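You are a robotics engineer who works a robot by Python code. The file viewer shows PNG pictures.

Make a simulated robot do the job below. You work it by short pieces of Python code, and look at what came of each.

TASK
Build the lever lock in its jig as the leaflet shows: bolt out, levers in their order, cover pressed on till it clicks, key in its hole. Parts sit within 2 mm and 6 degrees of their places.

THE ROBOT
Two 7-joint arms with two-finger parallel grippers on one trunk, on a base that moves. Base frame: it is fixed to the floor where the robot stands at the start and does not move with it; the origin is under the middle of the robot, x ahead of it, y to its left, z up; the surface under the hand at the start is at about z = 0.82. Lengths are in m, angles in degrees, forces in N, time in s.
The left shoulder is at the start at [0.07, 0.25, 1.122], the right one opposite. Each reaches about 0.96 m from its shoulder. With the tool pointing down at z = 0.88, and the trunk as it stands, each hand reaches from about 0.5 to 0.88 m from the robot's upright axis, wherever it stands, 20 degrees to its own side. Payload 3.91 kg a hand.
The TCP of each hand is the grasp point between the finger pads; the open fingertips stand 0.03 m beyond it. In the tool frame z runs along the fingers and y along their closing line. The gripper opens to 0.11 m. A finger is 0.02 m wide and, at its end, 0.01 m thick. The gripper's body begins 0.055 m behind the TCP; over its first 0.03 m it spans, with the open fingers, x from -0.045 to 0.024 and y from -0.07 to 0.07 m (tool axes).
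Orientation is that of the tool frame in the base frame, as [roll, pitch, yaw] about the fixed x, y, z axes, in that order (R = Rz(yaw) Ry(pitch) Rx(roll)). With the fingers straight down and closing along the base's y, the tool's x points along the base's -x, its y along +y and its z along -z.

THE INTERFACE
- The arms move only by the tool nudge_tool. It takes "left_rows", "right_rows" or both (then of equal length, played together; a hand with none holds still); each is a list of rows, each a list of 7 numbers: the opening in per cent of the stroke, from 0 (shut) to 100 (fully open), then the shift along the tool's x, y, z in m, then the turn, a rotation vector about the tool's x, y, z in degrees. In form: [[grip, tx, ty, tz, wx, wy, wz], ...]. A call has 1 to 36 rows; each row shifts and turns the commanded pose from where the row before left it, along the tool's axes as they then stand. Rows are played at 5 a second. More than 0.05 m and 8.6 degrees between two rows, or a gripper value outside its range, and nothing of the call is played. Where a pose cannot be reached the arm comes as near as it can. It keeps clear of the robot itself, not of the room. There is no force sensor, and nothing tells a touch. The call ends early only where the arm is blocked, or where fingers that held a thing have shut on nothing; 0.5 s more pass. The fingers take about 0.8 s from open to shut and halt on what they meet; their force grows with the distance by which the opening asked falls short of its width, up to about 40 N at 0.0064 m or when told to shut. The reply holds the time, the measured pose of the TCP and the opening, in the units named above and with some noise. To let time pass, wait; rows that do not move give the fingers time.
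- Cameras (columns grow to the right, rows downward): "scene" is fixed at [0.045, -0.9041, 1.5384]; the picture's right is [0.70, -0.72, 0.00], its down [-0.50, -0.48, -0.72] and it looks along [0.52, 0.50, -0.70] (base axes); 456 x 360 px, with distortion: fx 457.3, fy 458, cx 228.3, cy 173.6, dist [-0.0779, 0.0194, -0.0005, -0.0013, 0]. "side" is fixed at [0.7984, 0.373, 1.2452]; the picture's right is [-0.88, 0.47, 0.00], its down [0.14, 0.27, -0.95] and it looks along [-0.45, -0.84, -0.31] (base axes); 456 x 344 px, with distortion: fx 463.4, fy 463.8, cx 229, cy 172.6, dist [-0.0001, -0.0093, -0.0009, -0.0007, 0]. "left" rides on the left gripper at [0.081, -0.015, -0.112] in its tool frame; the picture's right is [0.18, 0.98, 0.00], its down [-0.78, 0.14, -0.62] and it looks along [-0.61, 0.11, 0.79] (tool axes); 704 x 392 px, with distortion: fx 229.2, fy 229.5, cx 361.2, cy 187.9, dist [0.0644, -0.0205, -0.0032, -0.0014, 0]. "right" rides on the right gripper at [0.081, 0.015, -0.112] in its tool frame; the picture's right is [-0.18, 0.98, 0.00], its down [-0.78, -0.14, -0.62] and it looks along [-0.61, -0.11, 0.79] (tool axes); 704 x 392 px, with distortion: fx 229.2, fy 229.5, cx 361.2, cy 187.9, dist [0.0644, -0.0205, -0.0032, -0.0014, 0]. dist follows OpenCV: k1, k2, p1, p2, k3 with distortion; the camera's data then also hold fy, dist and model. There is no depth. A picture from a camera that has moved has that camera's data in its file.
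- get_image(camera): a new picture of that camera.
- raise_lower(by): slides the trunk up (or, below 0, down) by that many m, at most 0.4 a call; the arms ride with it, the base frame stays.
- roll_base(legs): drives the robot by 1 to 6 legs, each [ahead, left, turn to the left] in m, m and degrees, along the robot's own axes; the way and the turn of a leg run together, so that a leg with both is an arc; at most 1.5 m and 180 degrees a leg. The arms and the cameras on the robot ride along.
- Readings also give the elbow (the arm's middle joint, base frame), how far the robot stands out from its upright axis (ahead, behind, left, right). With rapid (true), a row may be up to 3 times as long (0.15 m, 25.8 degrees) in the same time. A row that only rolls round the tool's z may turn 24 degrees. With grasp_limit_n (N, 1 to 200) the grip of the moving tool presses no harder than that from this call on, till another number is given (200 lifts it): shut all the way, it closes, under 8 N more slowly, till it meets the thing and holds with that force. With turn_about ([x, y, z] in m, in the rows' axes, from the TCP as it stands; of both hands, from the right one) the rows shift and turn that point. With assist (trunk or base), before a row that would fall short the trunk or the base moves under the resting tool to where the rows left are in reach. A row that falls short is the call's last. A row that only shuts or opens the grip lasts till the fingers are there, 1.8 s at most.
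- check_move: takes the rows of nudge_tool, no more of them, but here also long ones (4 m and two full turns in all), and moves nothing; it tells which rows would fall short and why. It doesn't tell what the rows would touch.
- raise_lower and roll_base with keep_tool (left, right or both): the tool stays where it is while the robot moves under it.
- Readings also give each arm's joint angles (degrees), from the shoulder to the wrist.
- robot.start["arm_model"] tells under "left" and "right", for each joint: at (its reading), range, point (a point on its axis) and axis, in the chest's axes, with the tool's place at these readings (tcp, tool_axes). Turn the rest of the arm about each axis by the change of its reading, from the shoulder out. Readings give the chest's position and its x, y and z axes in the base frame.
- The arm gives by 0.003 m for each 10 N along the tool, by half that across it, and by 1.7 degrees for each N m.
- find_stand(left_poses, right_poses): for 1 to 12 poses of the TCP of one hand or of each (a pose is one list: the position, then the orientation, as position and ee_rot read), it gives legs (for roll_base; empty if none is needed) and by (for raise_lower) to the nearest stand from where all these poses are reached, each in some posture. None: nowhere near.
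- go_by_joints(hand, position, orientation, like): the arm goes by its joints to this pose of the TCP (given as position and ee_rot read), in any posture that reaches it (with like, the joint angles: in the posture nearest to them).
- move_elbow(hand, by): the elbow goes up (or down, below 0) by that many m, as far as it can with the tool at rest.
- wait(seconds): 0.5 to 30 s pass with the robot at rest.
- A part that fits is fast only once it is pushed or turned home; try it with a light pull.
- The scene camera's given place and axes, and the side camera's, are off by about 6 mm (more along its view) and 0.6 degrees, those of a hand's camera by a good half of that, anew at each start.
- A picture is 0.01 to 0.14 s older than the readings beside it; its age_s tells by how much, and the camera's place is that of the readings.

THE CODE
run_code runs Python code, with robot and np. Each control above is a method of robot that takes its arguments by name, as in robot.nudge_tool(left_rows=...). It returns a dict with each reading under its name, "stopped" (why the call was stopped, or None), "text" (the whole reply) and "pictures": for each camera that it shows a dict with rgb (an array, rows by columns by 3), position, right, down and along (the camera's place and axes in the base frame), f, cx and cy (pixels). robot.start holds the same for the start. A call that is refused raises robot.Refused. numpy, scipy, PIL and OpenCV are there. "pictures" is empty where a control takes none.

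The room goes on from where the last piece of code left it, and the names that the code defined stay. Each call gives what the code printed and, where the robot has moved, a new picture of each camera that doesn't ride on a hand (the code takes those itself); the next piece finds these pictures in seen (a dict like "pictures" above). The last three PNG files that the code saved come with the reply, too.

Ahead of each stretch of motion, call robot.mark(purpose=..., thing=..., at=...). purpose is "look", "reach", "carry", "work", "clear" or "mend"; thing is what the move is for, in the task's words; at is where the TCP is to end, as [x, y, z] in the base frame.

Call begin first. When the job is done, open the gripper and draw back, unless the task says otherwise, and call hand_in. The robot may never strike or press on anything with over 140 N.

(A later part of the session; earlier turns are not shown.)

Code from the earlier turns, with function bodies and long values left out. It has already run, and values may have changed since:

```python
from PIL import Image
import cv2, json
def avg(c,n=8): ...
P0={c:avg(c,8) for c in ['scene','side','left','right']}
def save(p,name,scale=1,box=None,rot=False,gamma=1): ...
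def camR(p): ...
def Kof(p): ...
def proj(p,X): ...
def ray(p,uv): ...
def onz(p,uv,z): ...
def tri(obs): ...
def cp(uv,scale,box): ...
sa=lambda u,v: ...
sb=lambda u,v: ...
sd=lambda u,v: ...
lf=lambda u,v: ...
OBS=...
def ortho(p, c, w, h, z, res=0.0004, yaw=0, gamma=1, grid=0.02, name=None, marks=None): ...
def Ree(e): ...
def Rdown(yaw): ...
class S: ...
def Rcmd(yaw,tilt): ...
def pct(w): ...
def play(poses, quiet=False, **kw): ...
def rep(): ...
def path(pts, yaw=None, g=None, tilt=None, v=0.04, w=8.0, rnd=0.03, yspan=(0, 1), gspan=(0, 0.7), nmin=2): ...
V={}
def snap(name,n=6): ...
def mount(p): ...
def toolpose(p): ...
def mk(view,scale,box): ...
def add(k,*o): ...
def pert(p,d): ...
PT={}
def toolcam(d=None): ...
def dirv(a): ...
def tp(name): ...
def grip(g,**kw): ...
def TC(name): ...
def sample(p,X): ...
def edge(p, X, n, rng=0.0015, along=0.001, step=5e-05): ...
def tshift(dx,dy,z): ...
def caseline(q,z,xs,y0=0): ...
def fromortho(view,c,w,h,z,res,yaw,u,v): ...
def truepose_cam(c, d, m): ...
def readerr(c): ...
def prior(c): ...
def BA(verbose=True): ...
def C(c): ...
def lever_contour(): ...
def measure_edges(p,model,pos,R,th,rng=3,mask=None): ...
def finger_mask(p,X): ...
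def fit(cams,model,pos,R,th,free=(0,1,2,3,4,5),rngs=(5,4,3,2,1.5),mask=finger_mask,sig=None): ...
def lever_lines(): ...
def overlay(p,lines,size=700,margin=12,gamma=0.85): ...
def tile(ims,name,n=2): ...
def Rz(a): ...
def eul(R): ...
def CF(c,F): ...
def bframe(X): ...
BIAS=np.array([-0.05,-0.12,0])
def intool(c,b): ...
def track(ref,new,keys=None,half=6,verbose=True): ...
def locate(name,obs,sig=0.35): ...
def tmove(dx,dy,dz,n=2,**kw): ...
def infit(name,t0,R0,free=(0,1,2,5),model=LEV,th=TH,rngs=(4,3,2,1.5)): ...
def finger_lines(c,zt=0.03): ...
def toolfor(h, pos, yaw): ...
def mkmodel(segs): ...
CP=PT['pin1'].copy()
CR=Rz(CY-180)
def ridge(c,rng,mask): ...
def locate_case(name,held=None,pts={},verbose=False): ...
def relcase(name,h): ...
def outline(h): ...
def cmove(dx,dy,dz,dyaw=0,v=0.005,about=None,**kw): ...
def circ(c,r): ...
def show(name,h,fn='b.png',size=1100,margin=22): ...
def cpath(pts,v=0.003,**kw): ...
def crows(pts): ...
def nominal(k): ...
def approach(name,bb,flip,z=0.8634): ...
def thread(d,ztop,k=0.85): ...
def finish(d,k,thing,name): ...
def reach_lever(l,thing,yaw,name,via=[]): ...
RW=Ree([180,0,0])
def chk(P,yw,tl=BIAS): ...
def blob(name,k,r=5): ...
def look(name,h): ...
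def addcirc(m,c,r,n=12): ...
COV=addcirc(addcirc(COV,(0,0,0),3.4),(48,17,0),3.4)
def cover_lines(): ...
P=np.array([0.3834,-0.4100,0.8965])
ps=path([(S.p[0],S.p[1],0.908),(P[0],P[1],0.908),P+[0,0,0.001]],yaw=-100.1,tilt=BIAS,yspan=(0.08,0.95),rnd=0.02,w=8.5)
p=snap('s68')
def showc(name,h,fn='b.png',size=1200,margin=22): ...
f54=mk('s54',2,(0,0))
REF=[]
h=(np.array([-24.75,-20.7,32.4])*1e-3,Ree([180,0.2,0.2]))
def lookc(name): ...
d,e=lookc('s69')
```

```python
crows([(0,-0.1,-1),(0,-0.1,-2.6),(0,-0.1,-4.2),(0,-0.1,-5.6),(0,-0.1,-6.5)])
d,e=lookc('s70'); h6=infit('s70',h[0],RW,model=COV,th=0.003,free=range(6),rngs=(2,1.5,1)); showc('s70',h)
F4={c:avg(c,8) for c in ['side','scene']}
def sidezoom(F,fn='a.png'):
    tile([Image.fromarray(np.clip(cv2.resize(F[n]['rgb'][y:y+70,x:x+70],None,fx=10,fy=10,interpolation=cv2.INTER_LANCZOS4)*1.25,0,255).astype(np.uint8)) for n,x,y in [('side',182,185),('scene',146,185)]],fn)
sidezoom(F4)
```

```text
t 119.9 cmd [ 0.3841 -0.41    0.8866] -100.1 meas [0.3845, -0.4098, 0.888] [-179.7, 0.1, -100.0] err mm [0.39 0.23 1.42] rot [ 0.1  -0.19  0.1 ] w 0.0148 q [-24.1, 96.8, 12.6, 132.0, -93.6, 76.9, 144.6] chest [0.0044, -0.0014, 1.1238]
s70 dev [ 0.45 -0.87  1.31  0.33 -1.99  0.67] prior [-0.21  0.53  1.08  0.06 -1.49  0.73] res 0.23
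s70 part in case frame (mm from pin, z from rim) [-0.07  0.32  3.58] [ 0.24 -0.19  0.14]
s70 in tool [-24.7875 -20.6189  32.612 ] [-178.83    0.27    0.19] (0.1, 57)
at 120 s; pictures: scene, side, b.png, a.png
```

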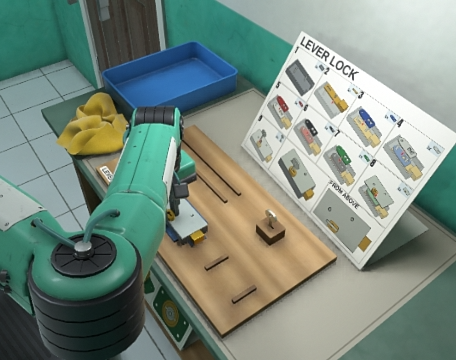

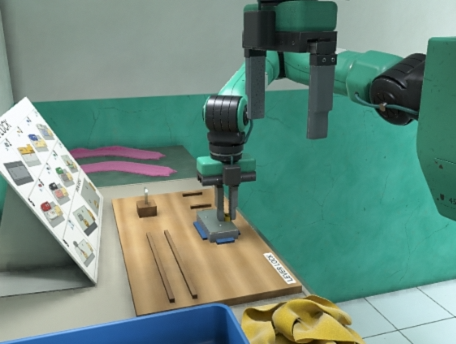

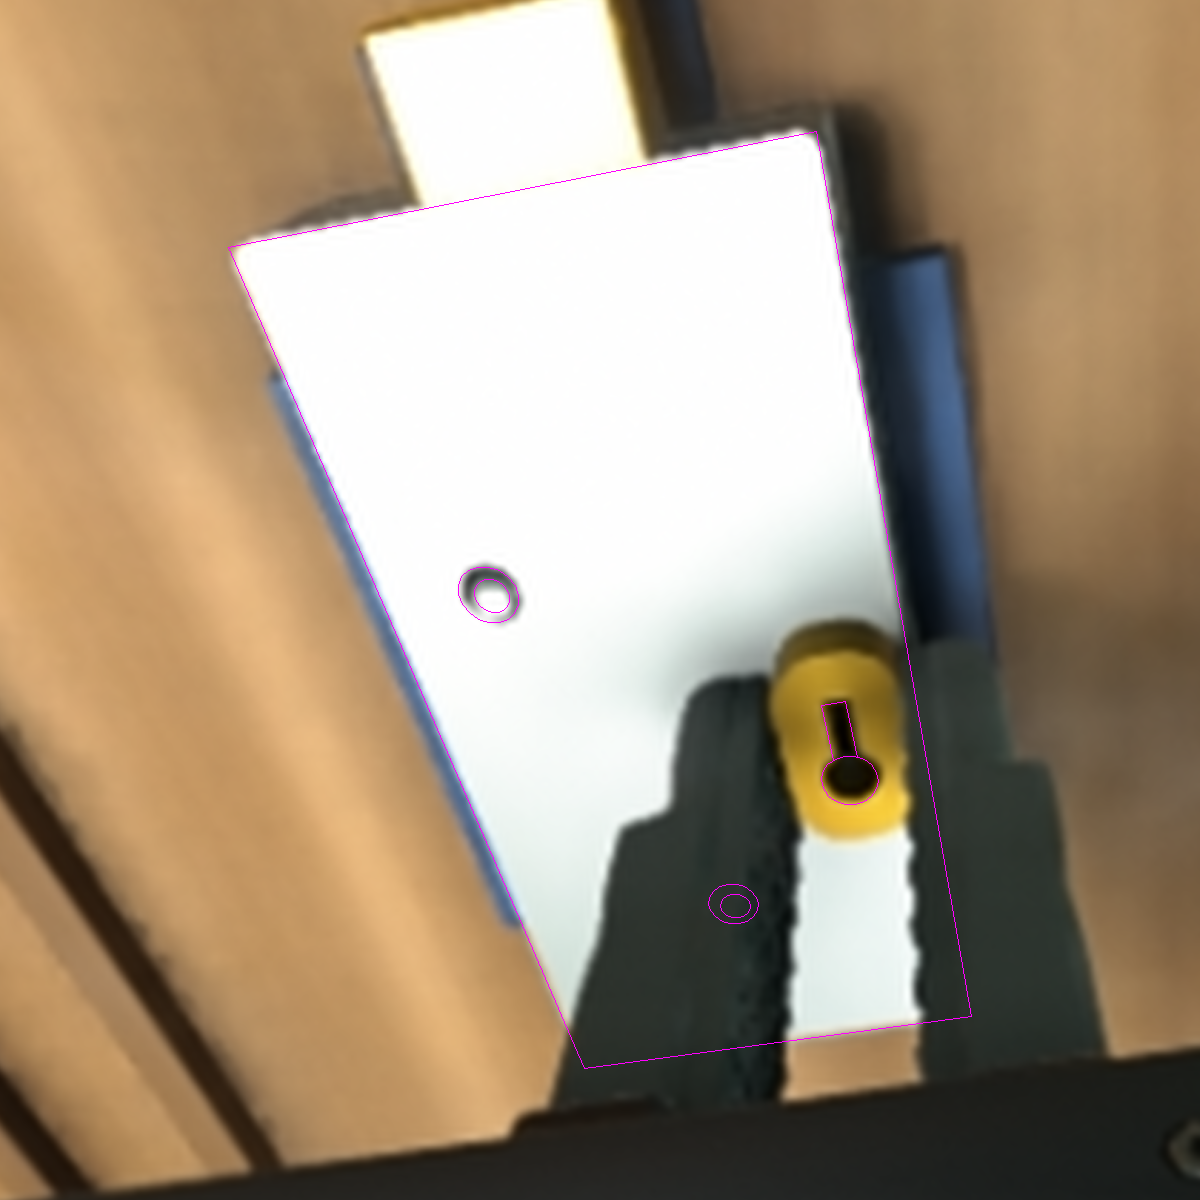

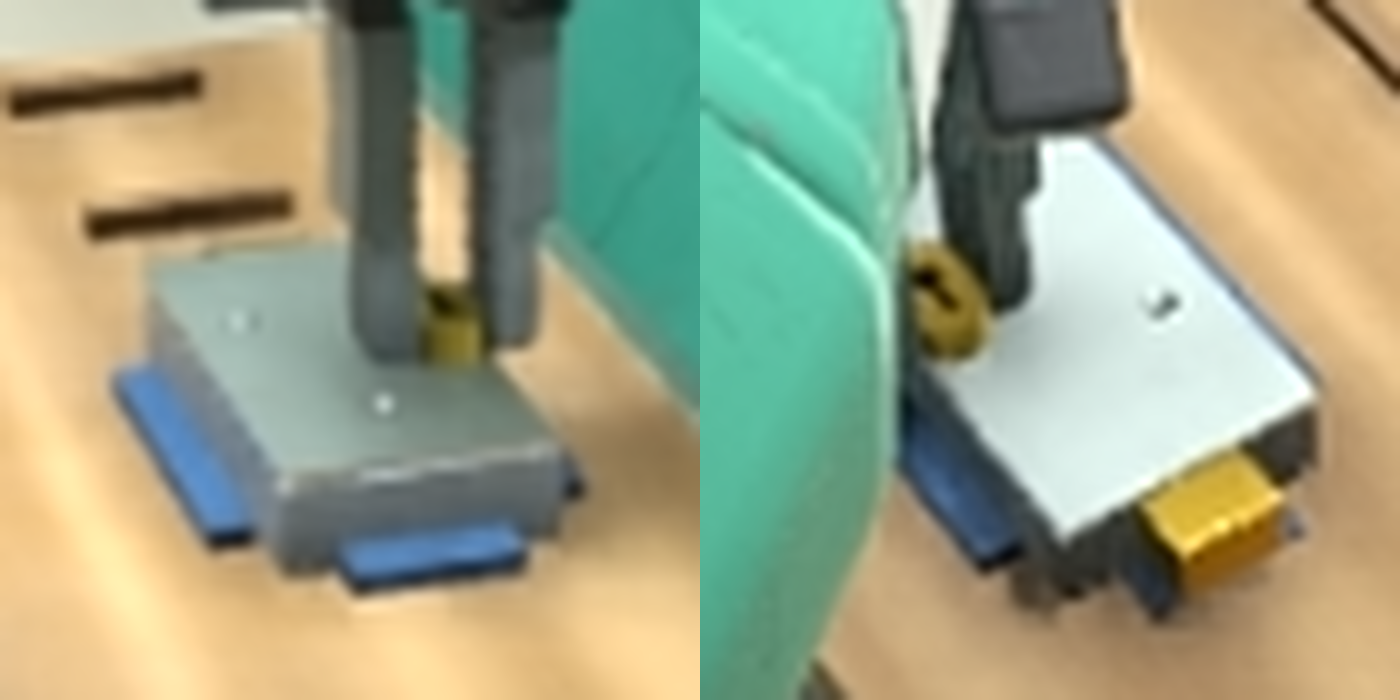

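```python
Z0=S.p.copy()
robot.mark(purpose='work',thing='cover',at=[S.p[0],S.p[1],0.887])
crows([(0,0,-1.5),(0,0,-3),(0,0,-4.5)])
d,e=lookc('s71'); h6=infit('s71',h[0],RW,model=COV,th=0.003,free=range(6),rngs=(2,1.5,1)); F5={c:avg(c,8) for c in ['side','scene']}
if not S.last['stopped']:
    crows([(0,0,-1.5),(0,0,-3),(0,0,-4.5)])
    d,e=lookc('s72'); h6=infit('s72',h[0],RW,model=COV,th=0.003,free=range(6),rngs=(2,1.5,1)); F6={c:avg(c,8) for c in ['side','scene']}
    showc('s72',h); sidezoom(F6)
```

```text
t 120.7 cmd [ 0.3841 -0.41    0.8821] -100.1 meas [0.384, -0.4088, 0.8873] [-179.8, 0.1, -100.0] err mm [-0.11  1.23  5.22] rot [ 0.11 -0.09  0.1 ] w 0.0148 q [-24.6, 97.3, 12.6, 131.9, -93.5, 76.3, 144.7] chest [0.0016, -0.0015, 1.1242]
s71 dev [ 0.2  -0.2   4.58 -0.03 -1.42  0.92] prior [-0.83  0.5   3.51 -0.58  0.14  1.38] res 0.23
s71 part in case frame (mm from pin, z from rim) [-0.68 -0.07  2.33] [ 0.21 -0.21  0.15]
s71 in tool [-24.7099 -20.6882  32.6009] [-179.76    0.53    0.27] (0.08, 56)
t 121.5 cmd [ 0.3841 -0.41    0.8776] -100.1 meas [0.384, -0.4087, 0.8871] [-179.7, 0.0, -100.1] err mm [-0.11  1.33  9.52] rot [-0.   -0.18  0.  ] w 0.0148 q [-25.0, 97.8, 12.7, 131.7, -93.4, 75.8, 144.7] chest [0.0017, -0.0005, 1.1248]
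s72 dev [ 0.25 -0.18  8.8  -1.23 -2.32  0.46] prior [-0.8   0.54  6.52 -1.73 -0.42  0.87] res 0.23
s72 part in case frame (mm from pin, z from rim) [-0.66  0.02  2.04] [ 0.27 -0.27  0.13]
s72 in tool [-24.7043 -20.634   32.4259] [-179.68    0.44    0.25] (0.08, 55)
at 122 s; pictures: scene, side, b.png, a.png
```

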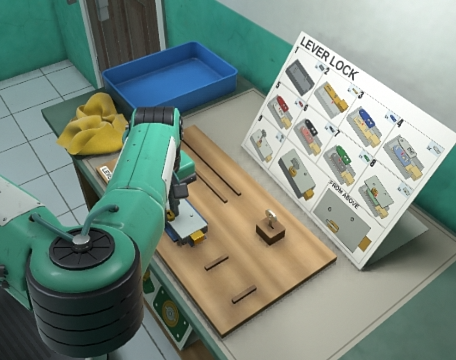

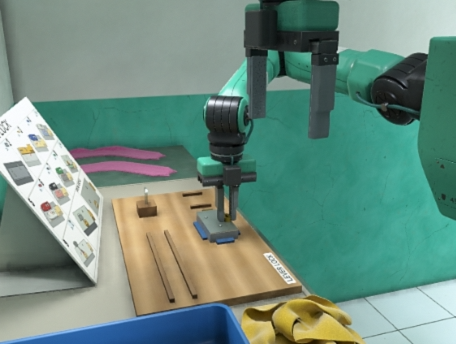

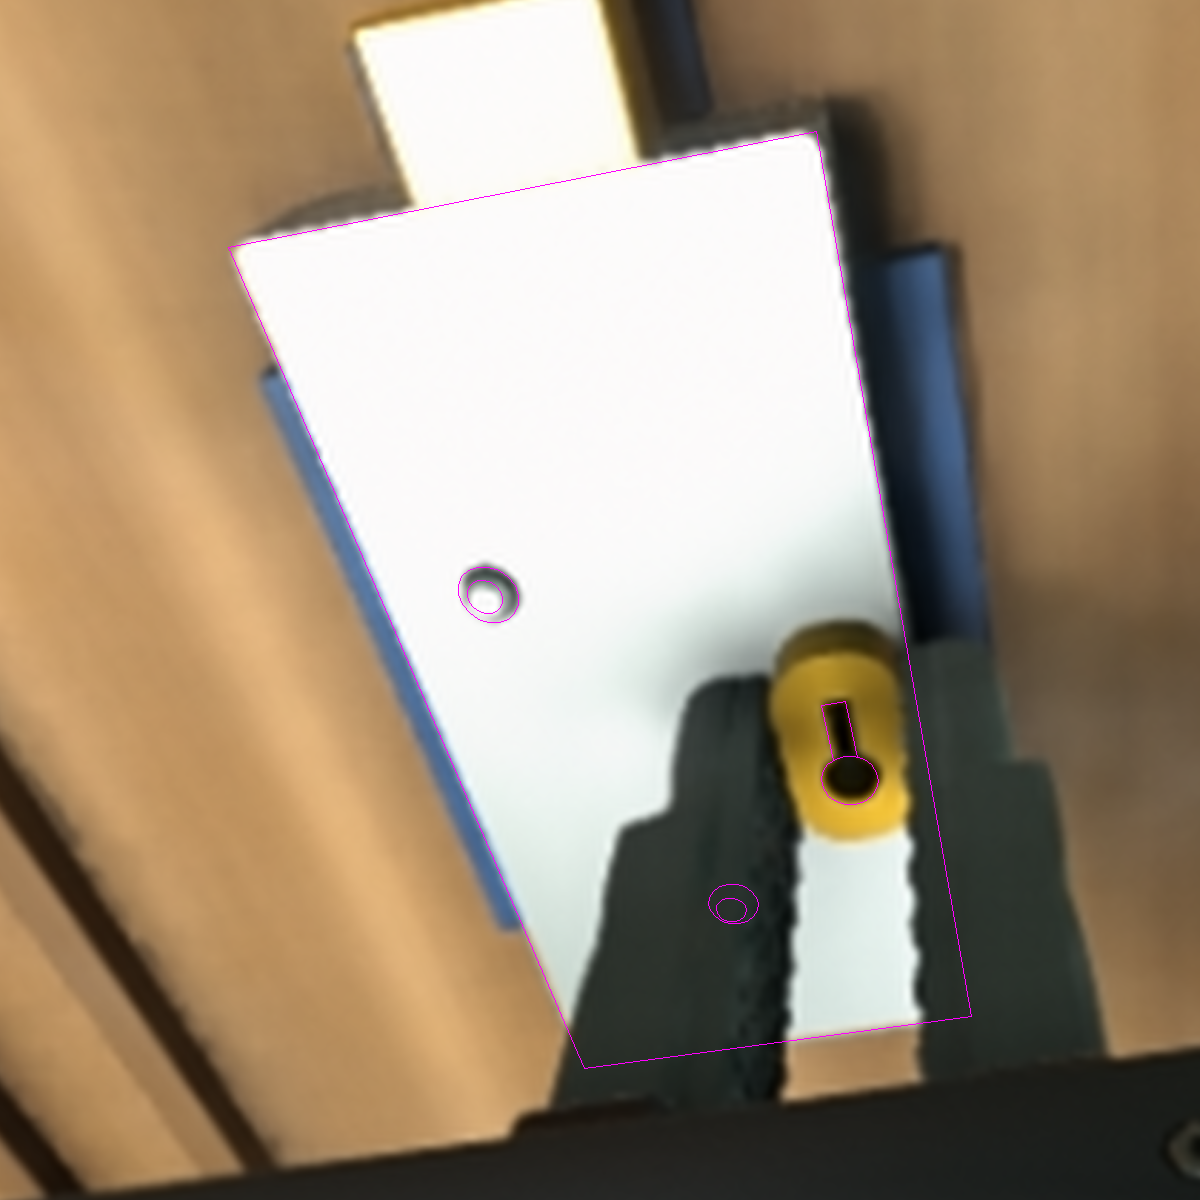

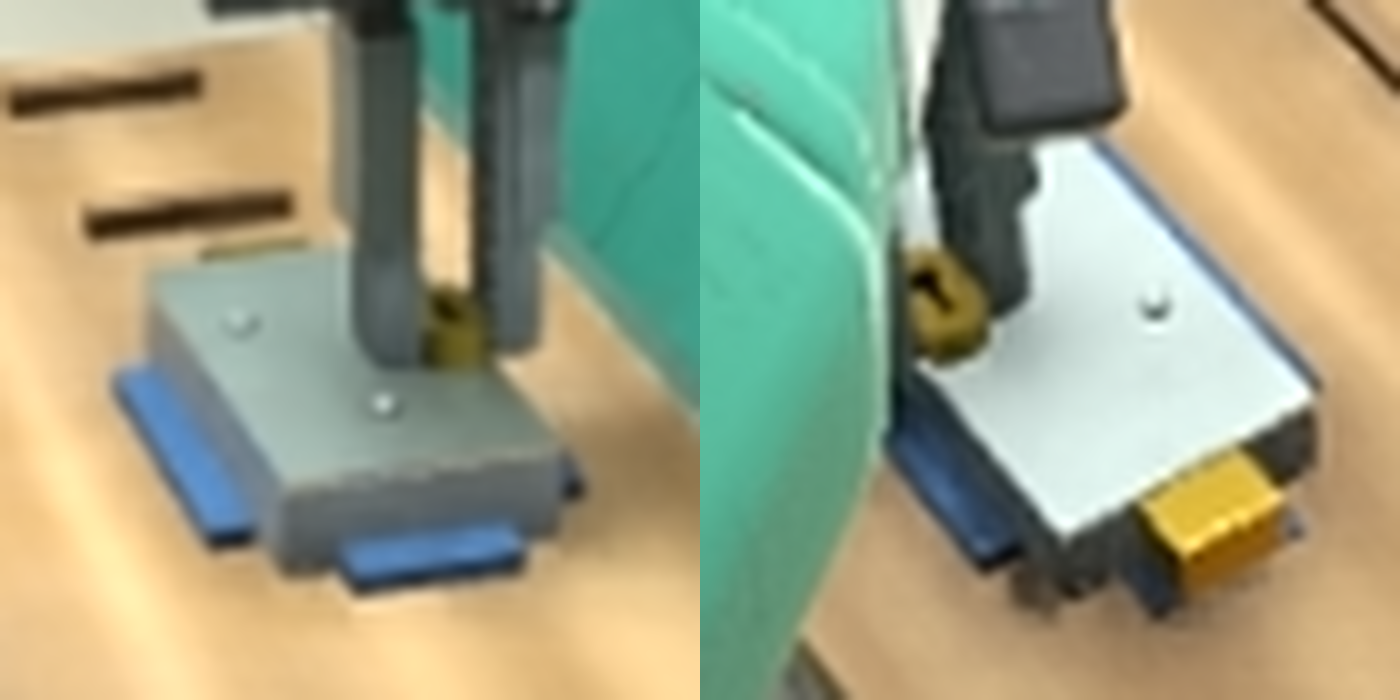

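```python
crows([(0,0,3),(0,0,6.5),(0,0,9),(0,0,10.4),(0,0,11.2)])
d,e=lookc('s73'); h6=infit('s73',h[0],RW,model=COV,th=0.003,free=range(6),rngs=(2,1.5,1)); F7={c:avg(c,8) for c in ['side','scene']}
track('s51','s73',REF,half=5)
showc('s73',h); sidezoom(F7)
```

```text
t 122.8 cmd [ 0.3841 -0.41    0.8888] -100.1 meas [0.3843, -0.4095, 0.8865] [-179.9, 0.2, -100.1] err mm [ 0.19  0.53 -2.28] rot [ 0.23 -0.01  0.  ] w 0.0148 q [-24.0, 96.9, 12.4, 132.0, -93.3, 76.8, 144.7] chest [0.0043, -0.002, 1.123]
s73 dev [ 0.46 -0.45 -2.11  1.83  0.51 -1.29] prior [-0.39  0.16 -1.16  1.9   1.44  0.07] res 0.33
s73 part in case frame (mm from pin, z from rim) [-0.48  0.21  2.32] [ 0.08 -0.13  0.03]
s73 in tool [-24.7701 -20.6579  32.332 ] [-179.55    0.38    0.23] (0.1, 58)
t_r1 [0.25 0.5 ] 0.99; t_r2 [0.   0.25] 0.99; t_j1 [0.  0.5] 0.96; t_b1 [-0.25 -0.25] 0.94; t_b2 [-0.25 -0.25] 0.97; t_lf [ 0.   -0.25] 0.99; t_j2 [1. 0.] 0.96;
at 123 s; pictures: scene, side, b.png, a.png
```

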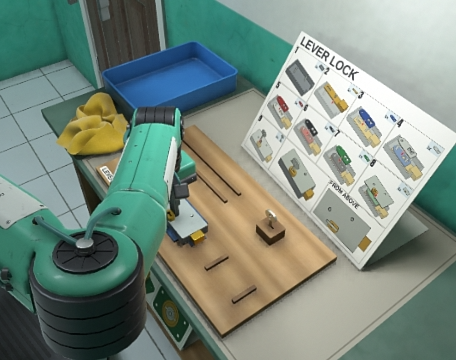

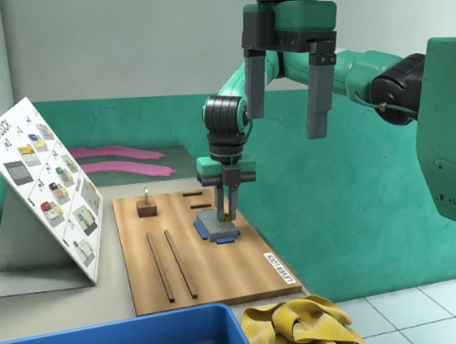

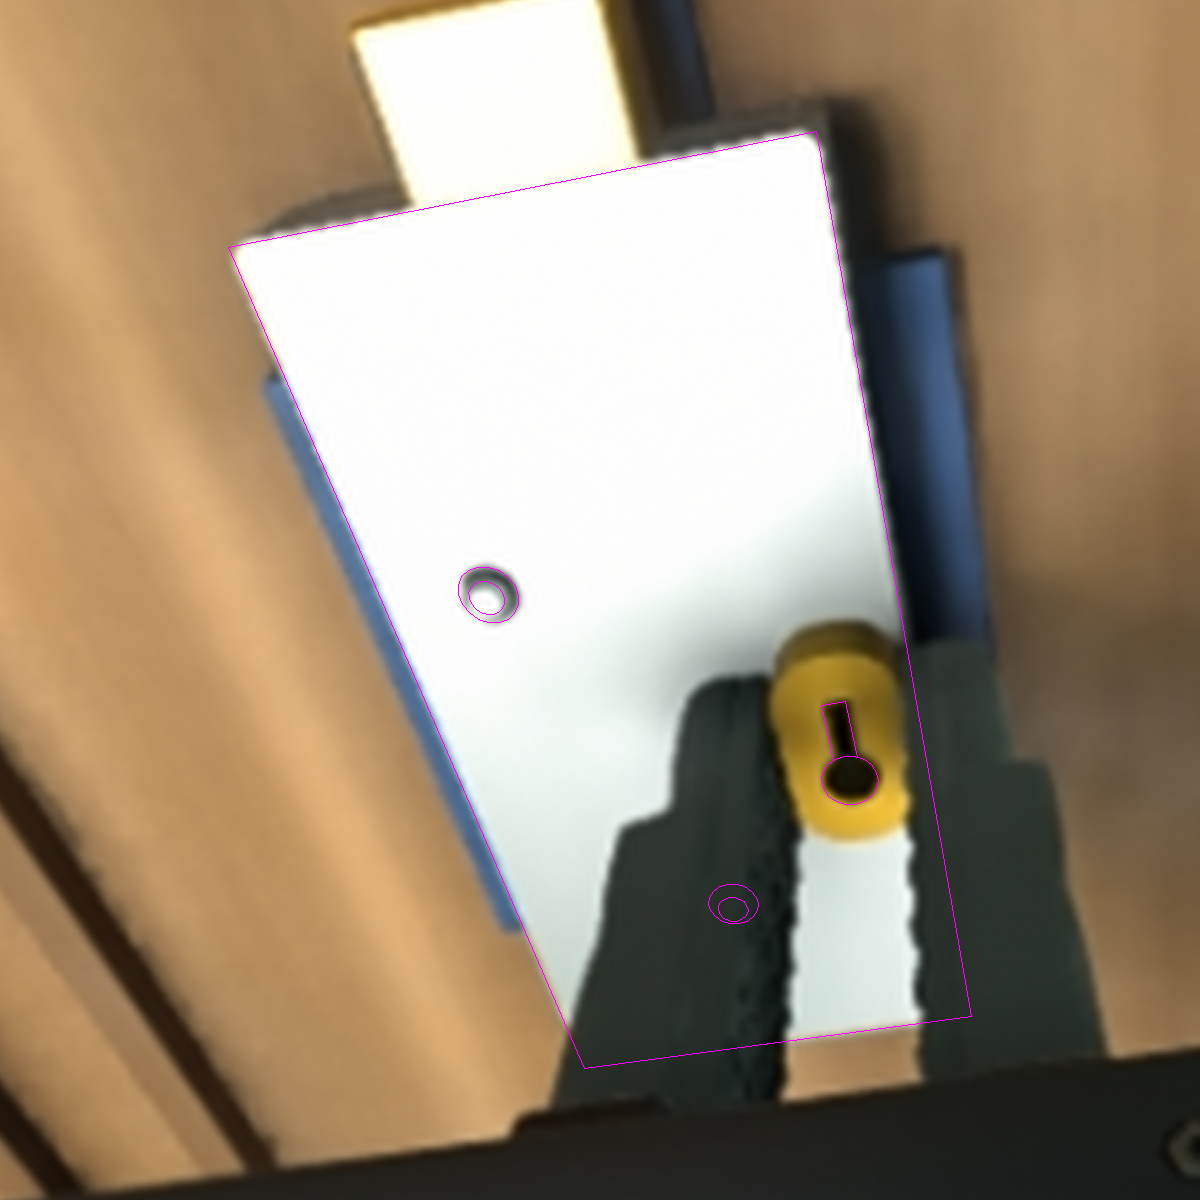

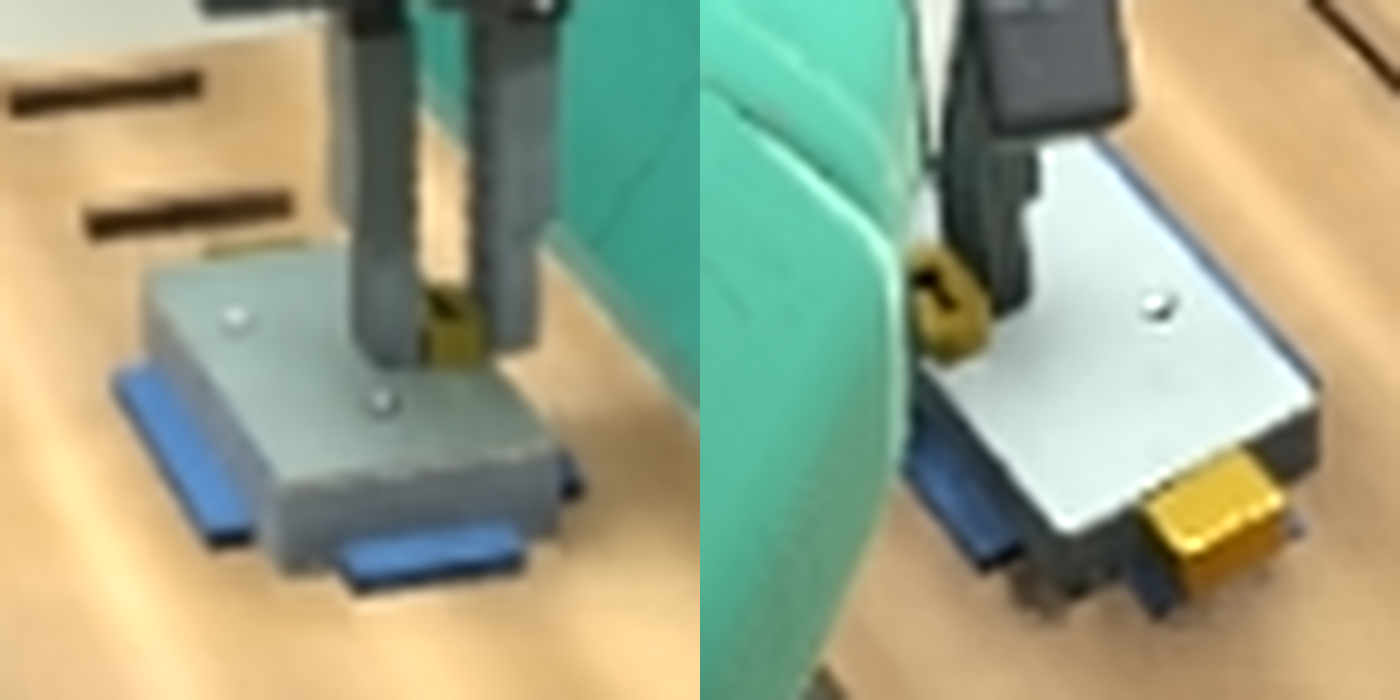

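```python
d,e=lookc('s74')
f31=mk('s31',2,(0,0)); f39=mk('s39',2,(0,0))
locate('s31',{'white_h':f31(700.5,217)[1],'red_h':f31(438,369.5)[1],'jig_b':f31(98,118)[1]})
locate('s39',{'red_h':f39(728,352)[1],'case_nr':f39(316,264)[1],'b_fr':f39(1210,192)[1],'jig_b':f39(447,175)[1]})
save(V['s31'],'a.png',10,(180,20,315,145),gamma=0.8)
save(V['s39'],'b.png',10,(360,0,490,105),gamma=1.2)
tile([Image.fromarray(np.clip(cv2.resize(P0[n]['rgb'][y:y+50,x:x+50],None,fx=14,fy=14,interpolation=cv2.INTER_LANCZOS4),0,255).astype(np.uint8)) for n,x,y in [('side',122,178),('scene',246,202)]],'c.png')
```

```text
s74 dev [ 0.46 -0.45 -2.11  1.83  0.51 -1.29] prior [-0.39  0.16 -1.16  1.9   1.44  0.07] res 0.33
s74 part in case frame (mm from pin, z from rim) [-0.48  0.21  2.32] [ 0.08 -0.13  0.03]
s31 dev [ 0.71 -0.54  0.22  2.31  0.19  2.79] prior [ 0.11 -0.09  0.08  1.79  0.35  2.59] res 0.33
s39 dev [ 1.03 -0.18  0.2   1.16  1.27 -0.66] prior [ 0.47  0.09 -0.07  0.79  1.18  0.73] res 0.39
at 123 s; pictures: a.png, b.png, c.png
```

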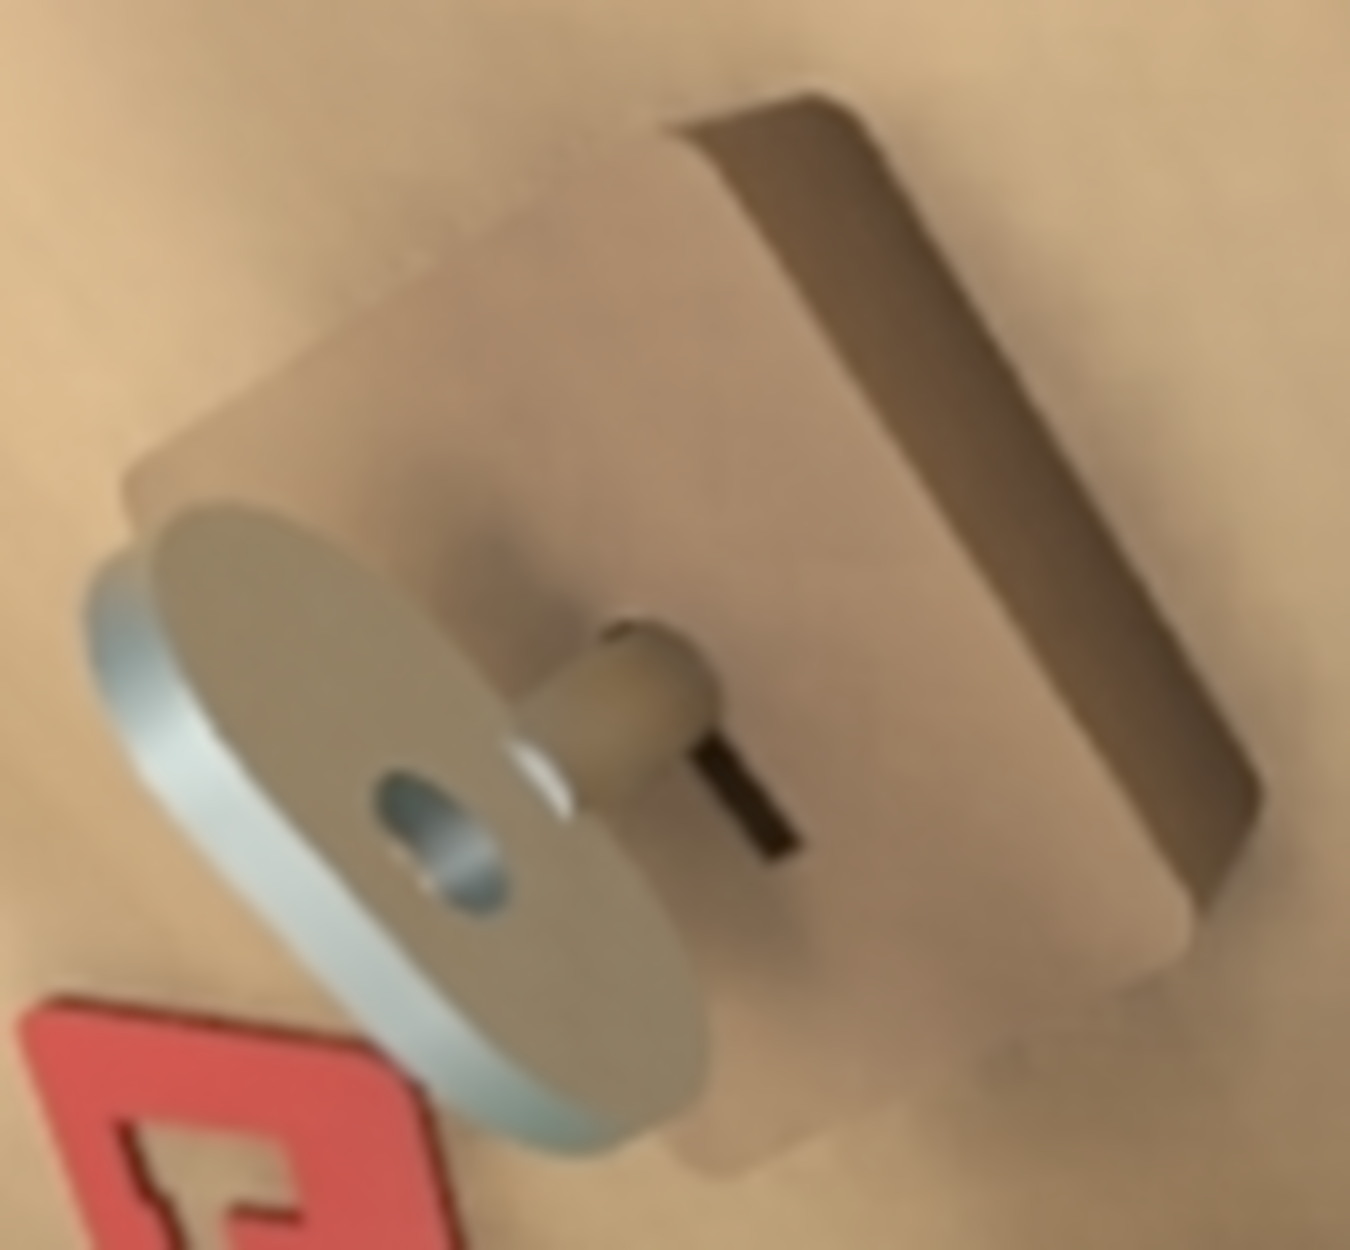

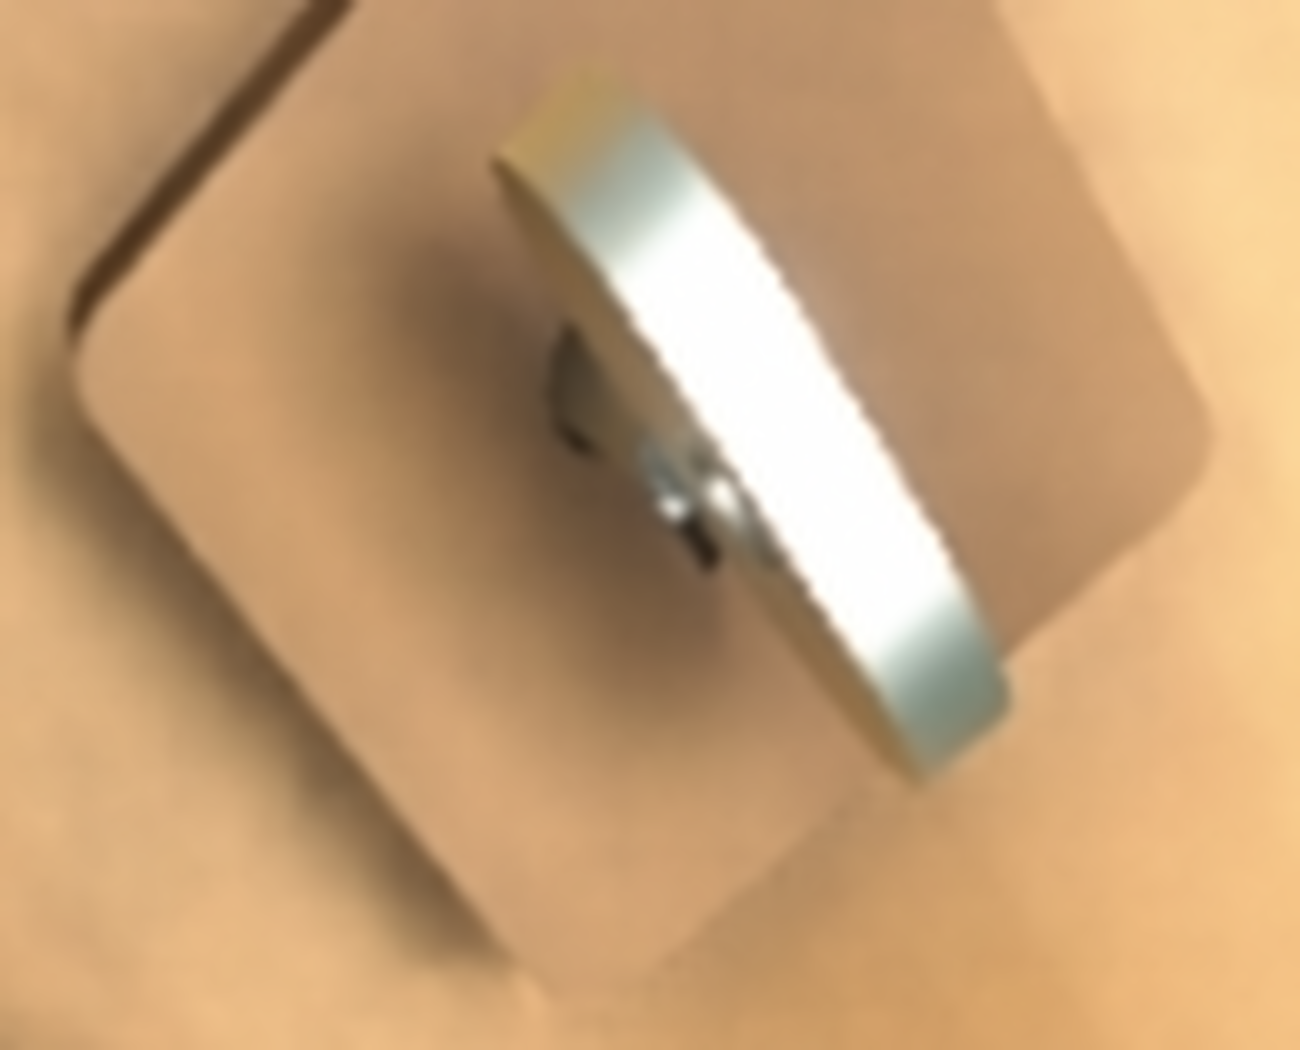

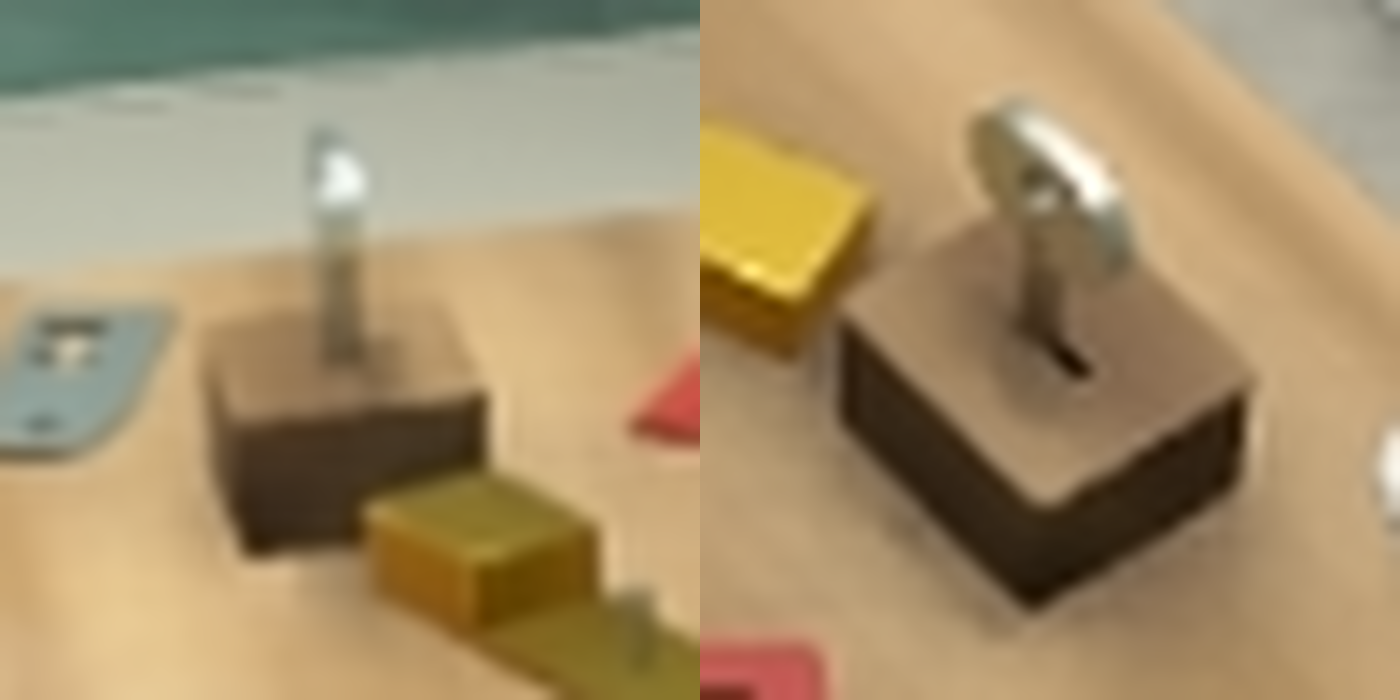

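```python
k31=lambda u,v:cp((u,v),10,(180,20)); k39=lambda u,v:cp((u,v),10,(360,0))
KB,e_=tri([(C('s31'),k31(402,852)),(C('s39'),k39(760,440)),(C('scene'),cp((353,188),14,(246,202)))]); print(KB,e_)
bt,e_=tri([(C('s31'),k31(785,853)),(C('scene'),cp((382,373),14,(246,202)))]); print('slot end',bt,e_)
hb=onz(C('s31'),k31(650,692),0.856); print('hole at block top',hb,onz(C('s31'),k31(785,853),0.856))
def onplane(p,uv,X0,n):
    d_=ray(p,uv)[0]; return p['position']+d_*((X0-p['position'])@n)/(d_@n)
n=dirv(-10.3)
for uv in [(442,842),(378,785),(505,900),(215,498),(150,570),(200,715),(440,1020),(620,1145),(710,1050),(620,840),(420,605),(300,515)]:
    print(uv,CR.T@(onplane(C('s31'),k31(*uv),KB+n*0.0025,n)-KB)*1e3)
for uv in [(612,272),(702,178),(868,655),(958,585)]: print(uv,CR.T@(onz(C('s39'),k39(*uv),KB[2]+0.010)-KB)*1e3)
```

```text
[ 0.5034 -0.5694  0.8862] [array([0.97, 0.17]), array([0.38, 0.32]), array([-0.26, -0.11])]
slot end [ 0.5014 -0.5796  0.8568] [array([-0.19, -0.09]), array([0.05, 0.02])]
hole at block top [ 0.5022 -0.5695  0.856 ] [ 0.501  -0.5797  0.856 ]
(442, 842) [0.1213 2.5002 1.2179]
(378, 785) [-2.9656  2.4948  2.146 ]
(505, 900) [3.3743 2.5059 0.3614]
(215, 498) [-14.6163   2.4745  -2.7268]
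(150, 570) [-13.2007   2.477    4.5589]
(200, 715) [-8.1654  2.4858  8.6876]
(440, 1020) [ 5.3948  2.5094 10.4562]
(620, 1145) [13.9599  2.5244  6.4571]
(710, 1050) [13.9784  2.5244 -5.107 ]
(620, 840) [  4.404    2.5077 -11.2708]
(420, 605) [ -7.9793   2.4861 -10.4768]
(300, 515) [-12.9164   2.4775  -7.244 ]
(612, 272) [-10.7662  -2.2271  10.    ]
(702, 178) [-10.7357   1.4157  10.    ]
(868, 655) [ 5.8995 -1.9701 10.    ]
(958, 585) [ 6.2386  1.6063 10.    ]
at 123 s; pictures: none, as the robot has not moved
```

```python
robot.mark(purpose='clear',thing='cover',at=[S.p[0],S.p[1],0.94])
q=S.p-[0,0,0.0018]
play([(q,S.yaw,S.tilt,S.g),(q,S.yaw,S.tilt,pct(0.025))],quiet=True); print(S.last['right_width'])
play(path([(q[0],q[1],0.94)],v=0.02))
p=snap('s75'); locate('s75',track('s54','s75',REF,half=5)); c=C('s75')
for fr in [(0,1,2,5),range(6)]:
    cv=fit([c],COV,CP+[0,0,0.0025],CR,0.0,free=fr,rngs=(2,1.5,1)); print('cover',CR.T@(cv[0]-CP)*1e3,eul(CR.T@cv[1]),cv[2])
overlay(c,[CP+[0,0,0.0025]+l@CR.T for l in cover_lines()],1100,20,gamma=1.2).save('a.png')
KG=np.array([0.5022,-0.5695,0.911])
robot.mark(purpose='reach',thing='key',at=[float(x) for x in KG])
T=KG+[-0.0005,0.001,0]
ps=path([(T[0],T[1],0.958),(T[0],T[1],0.938)],yaw=-100.3,g=pct(0.022),rnd=0.03,v=0.035)
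play(ps+[(ps[-1][0]-[0,0,0.001],)+ps[-1][1:]])
p=snap('s76'); tp('s76'); save(p,'b.png',2); save(p,'c.png',10,(300,100,420,215),gamma=0.8)
```

```text
0.0247
t 124.5 cmd [ 0.3841 -0.41    0.94  ] -100.1 meas [0.3843, -0.4104, 0.9401] [-179.9, 0.3, -100.0] err mm [ 0.19 -0.37  0.1 ] rot [ 0.33 -0.03  0.1 ] w 0.0247 q [-15.1, 94.2, 14.5, 132.4, -87.5, 86.5, 143.4] chest [0.004, -0.0008, 1.1243]
t_r1 [0.75 1.5 ] 0.99; t_r2 [0.75 1.5 ] 0.99; t_j1 [0.5  1.25] 0.98; t_b1 [0.   1.25] 0.96; t_b2 [0. 1.] 0.98; t_lf [0.75 0.75] 0.99; t_j2 [0.25 0.5 ] 0.97; 
s75 dev [-0.12 -1.06 -0.46  3.42 -0.4  -0.75] prior [-0.13 -0.41 -0.24  3.5   0.45  1.31] res 0.31
cover [0.1157 0.0014 3.8212] [0.   0.   0.08] (0.18, 62)
cover [ 0.1856 -0.0579  3.7532] [ 0.63 -0.83 -0.06] (0.09, 62)
t 126.7 cmd [ 0.5017 -0.5685  0.937 ] -100.3 meas [0.5012, -0.5689, 0.9388] [-179.9, 0.1, -100.5] err mm [-0.5 -0.4  1.8] rot [ 0.13  0.   -0.2 ] w 0.0219 q [-28.7, 105.9, 17.6, 98.9, -77.9, 76.0, 114.3] chest [0.0028, -0.0022, 1.1222]
s76 tool [ 0.5007 -0.5685  0.9365] err [-1.   -0.03 -0.55] rot [-0.03  0.01 -0.16] abs tilt [-0.08 -0.11]
at 127 s; pictures: scene, side, a.png, b.png, c.png
```

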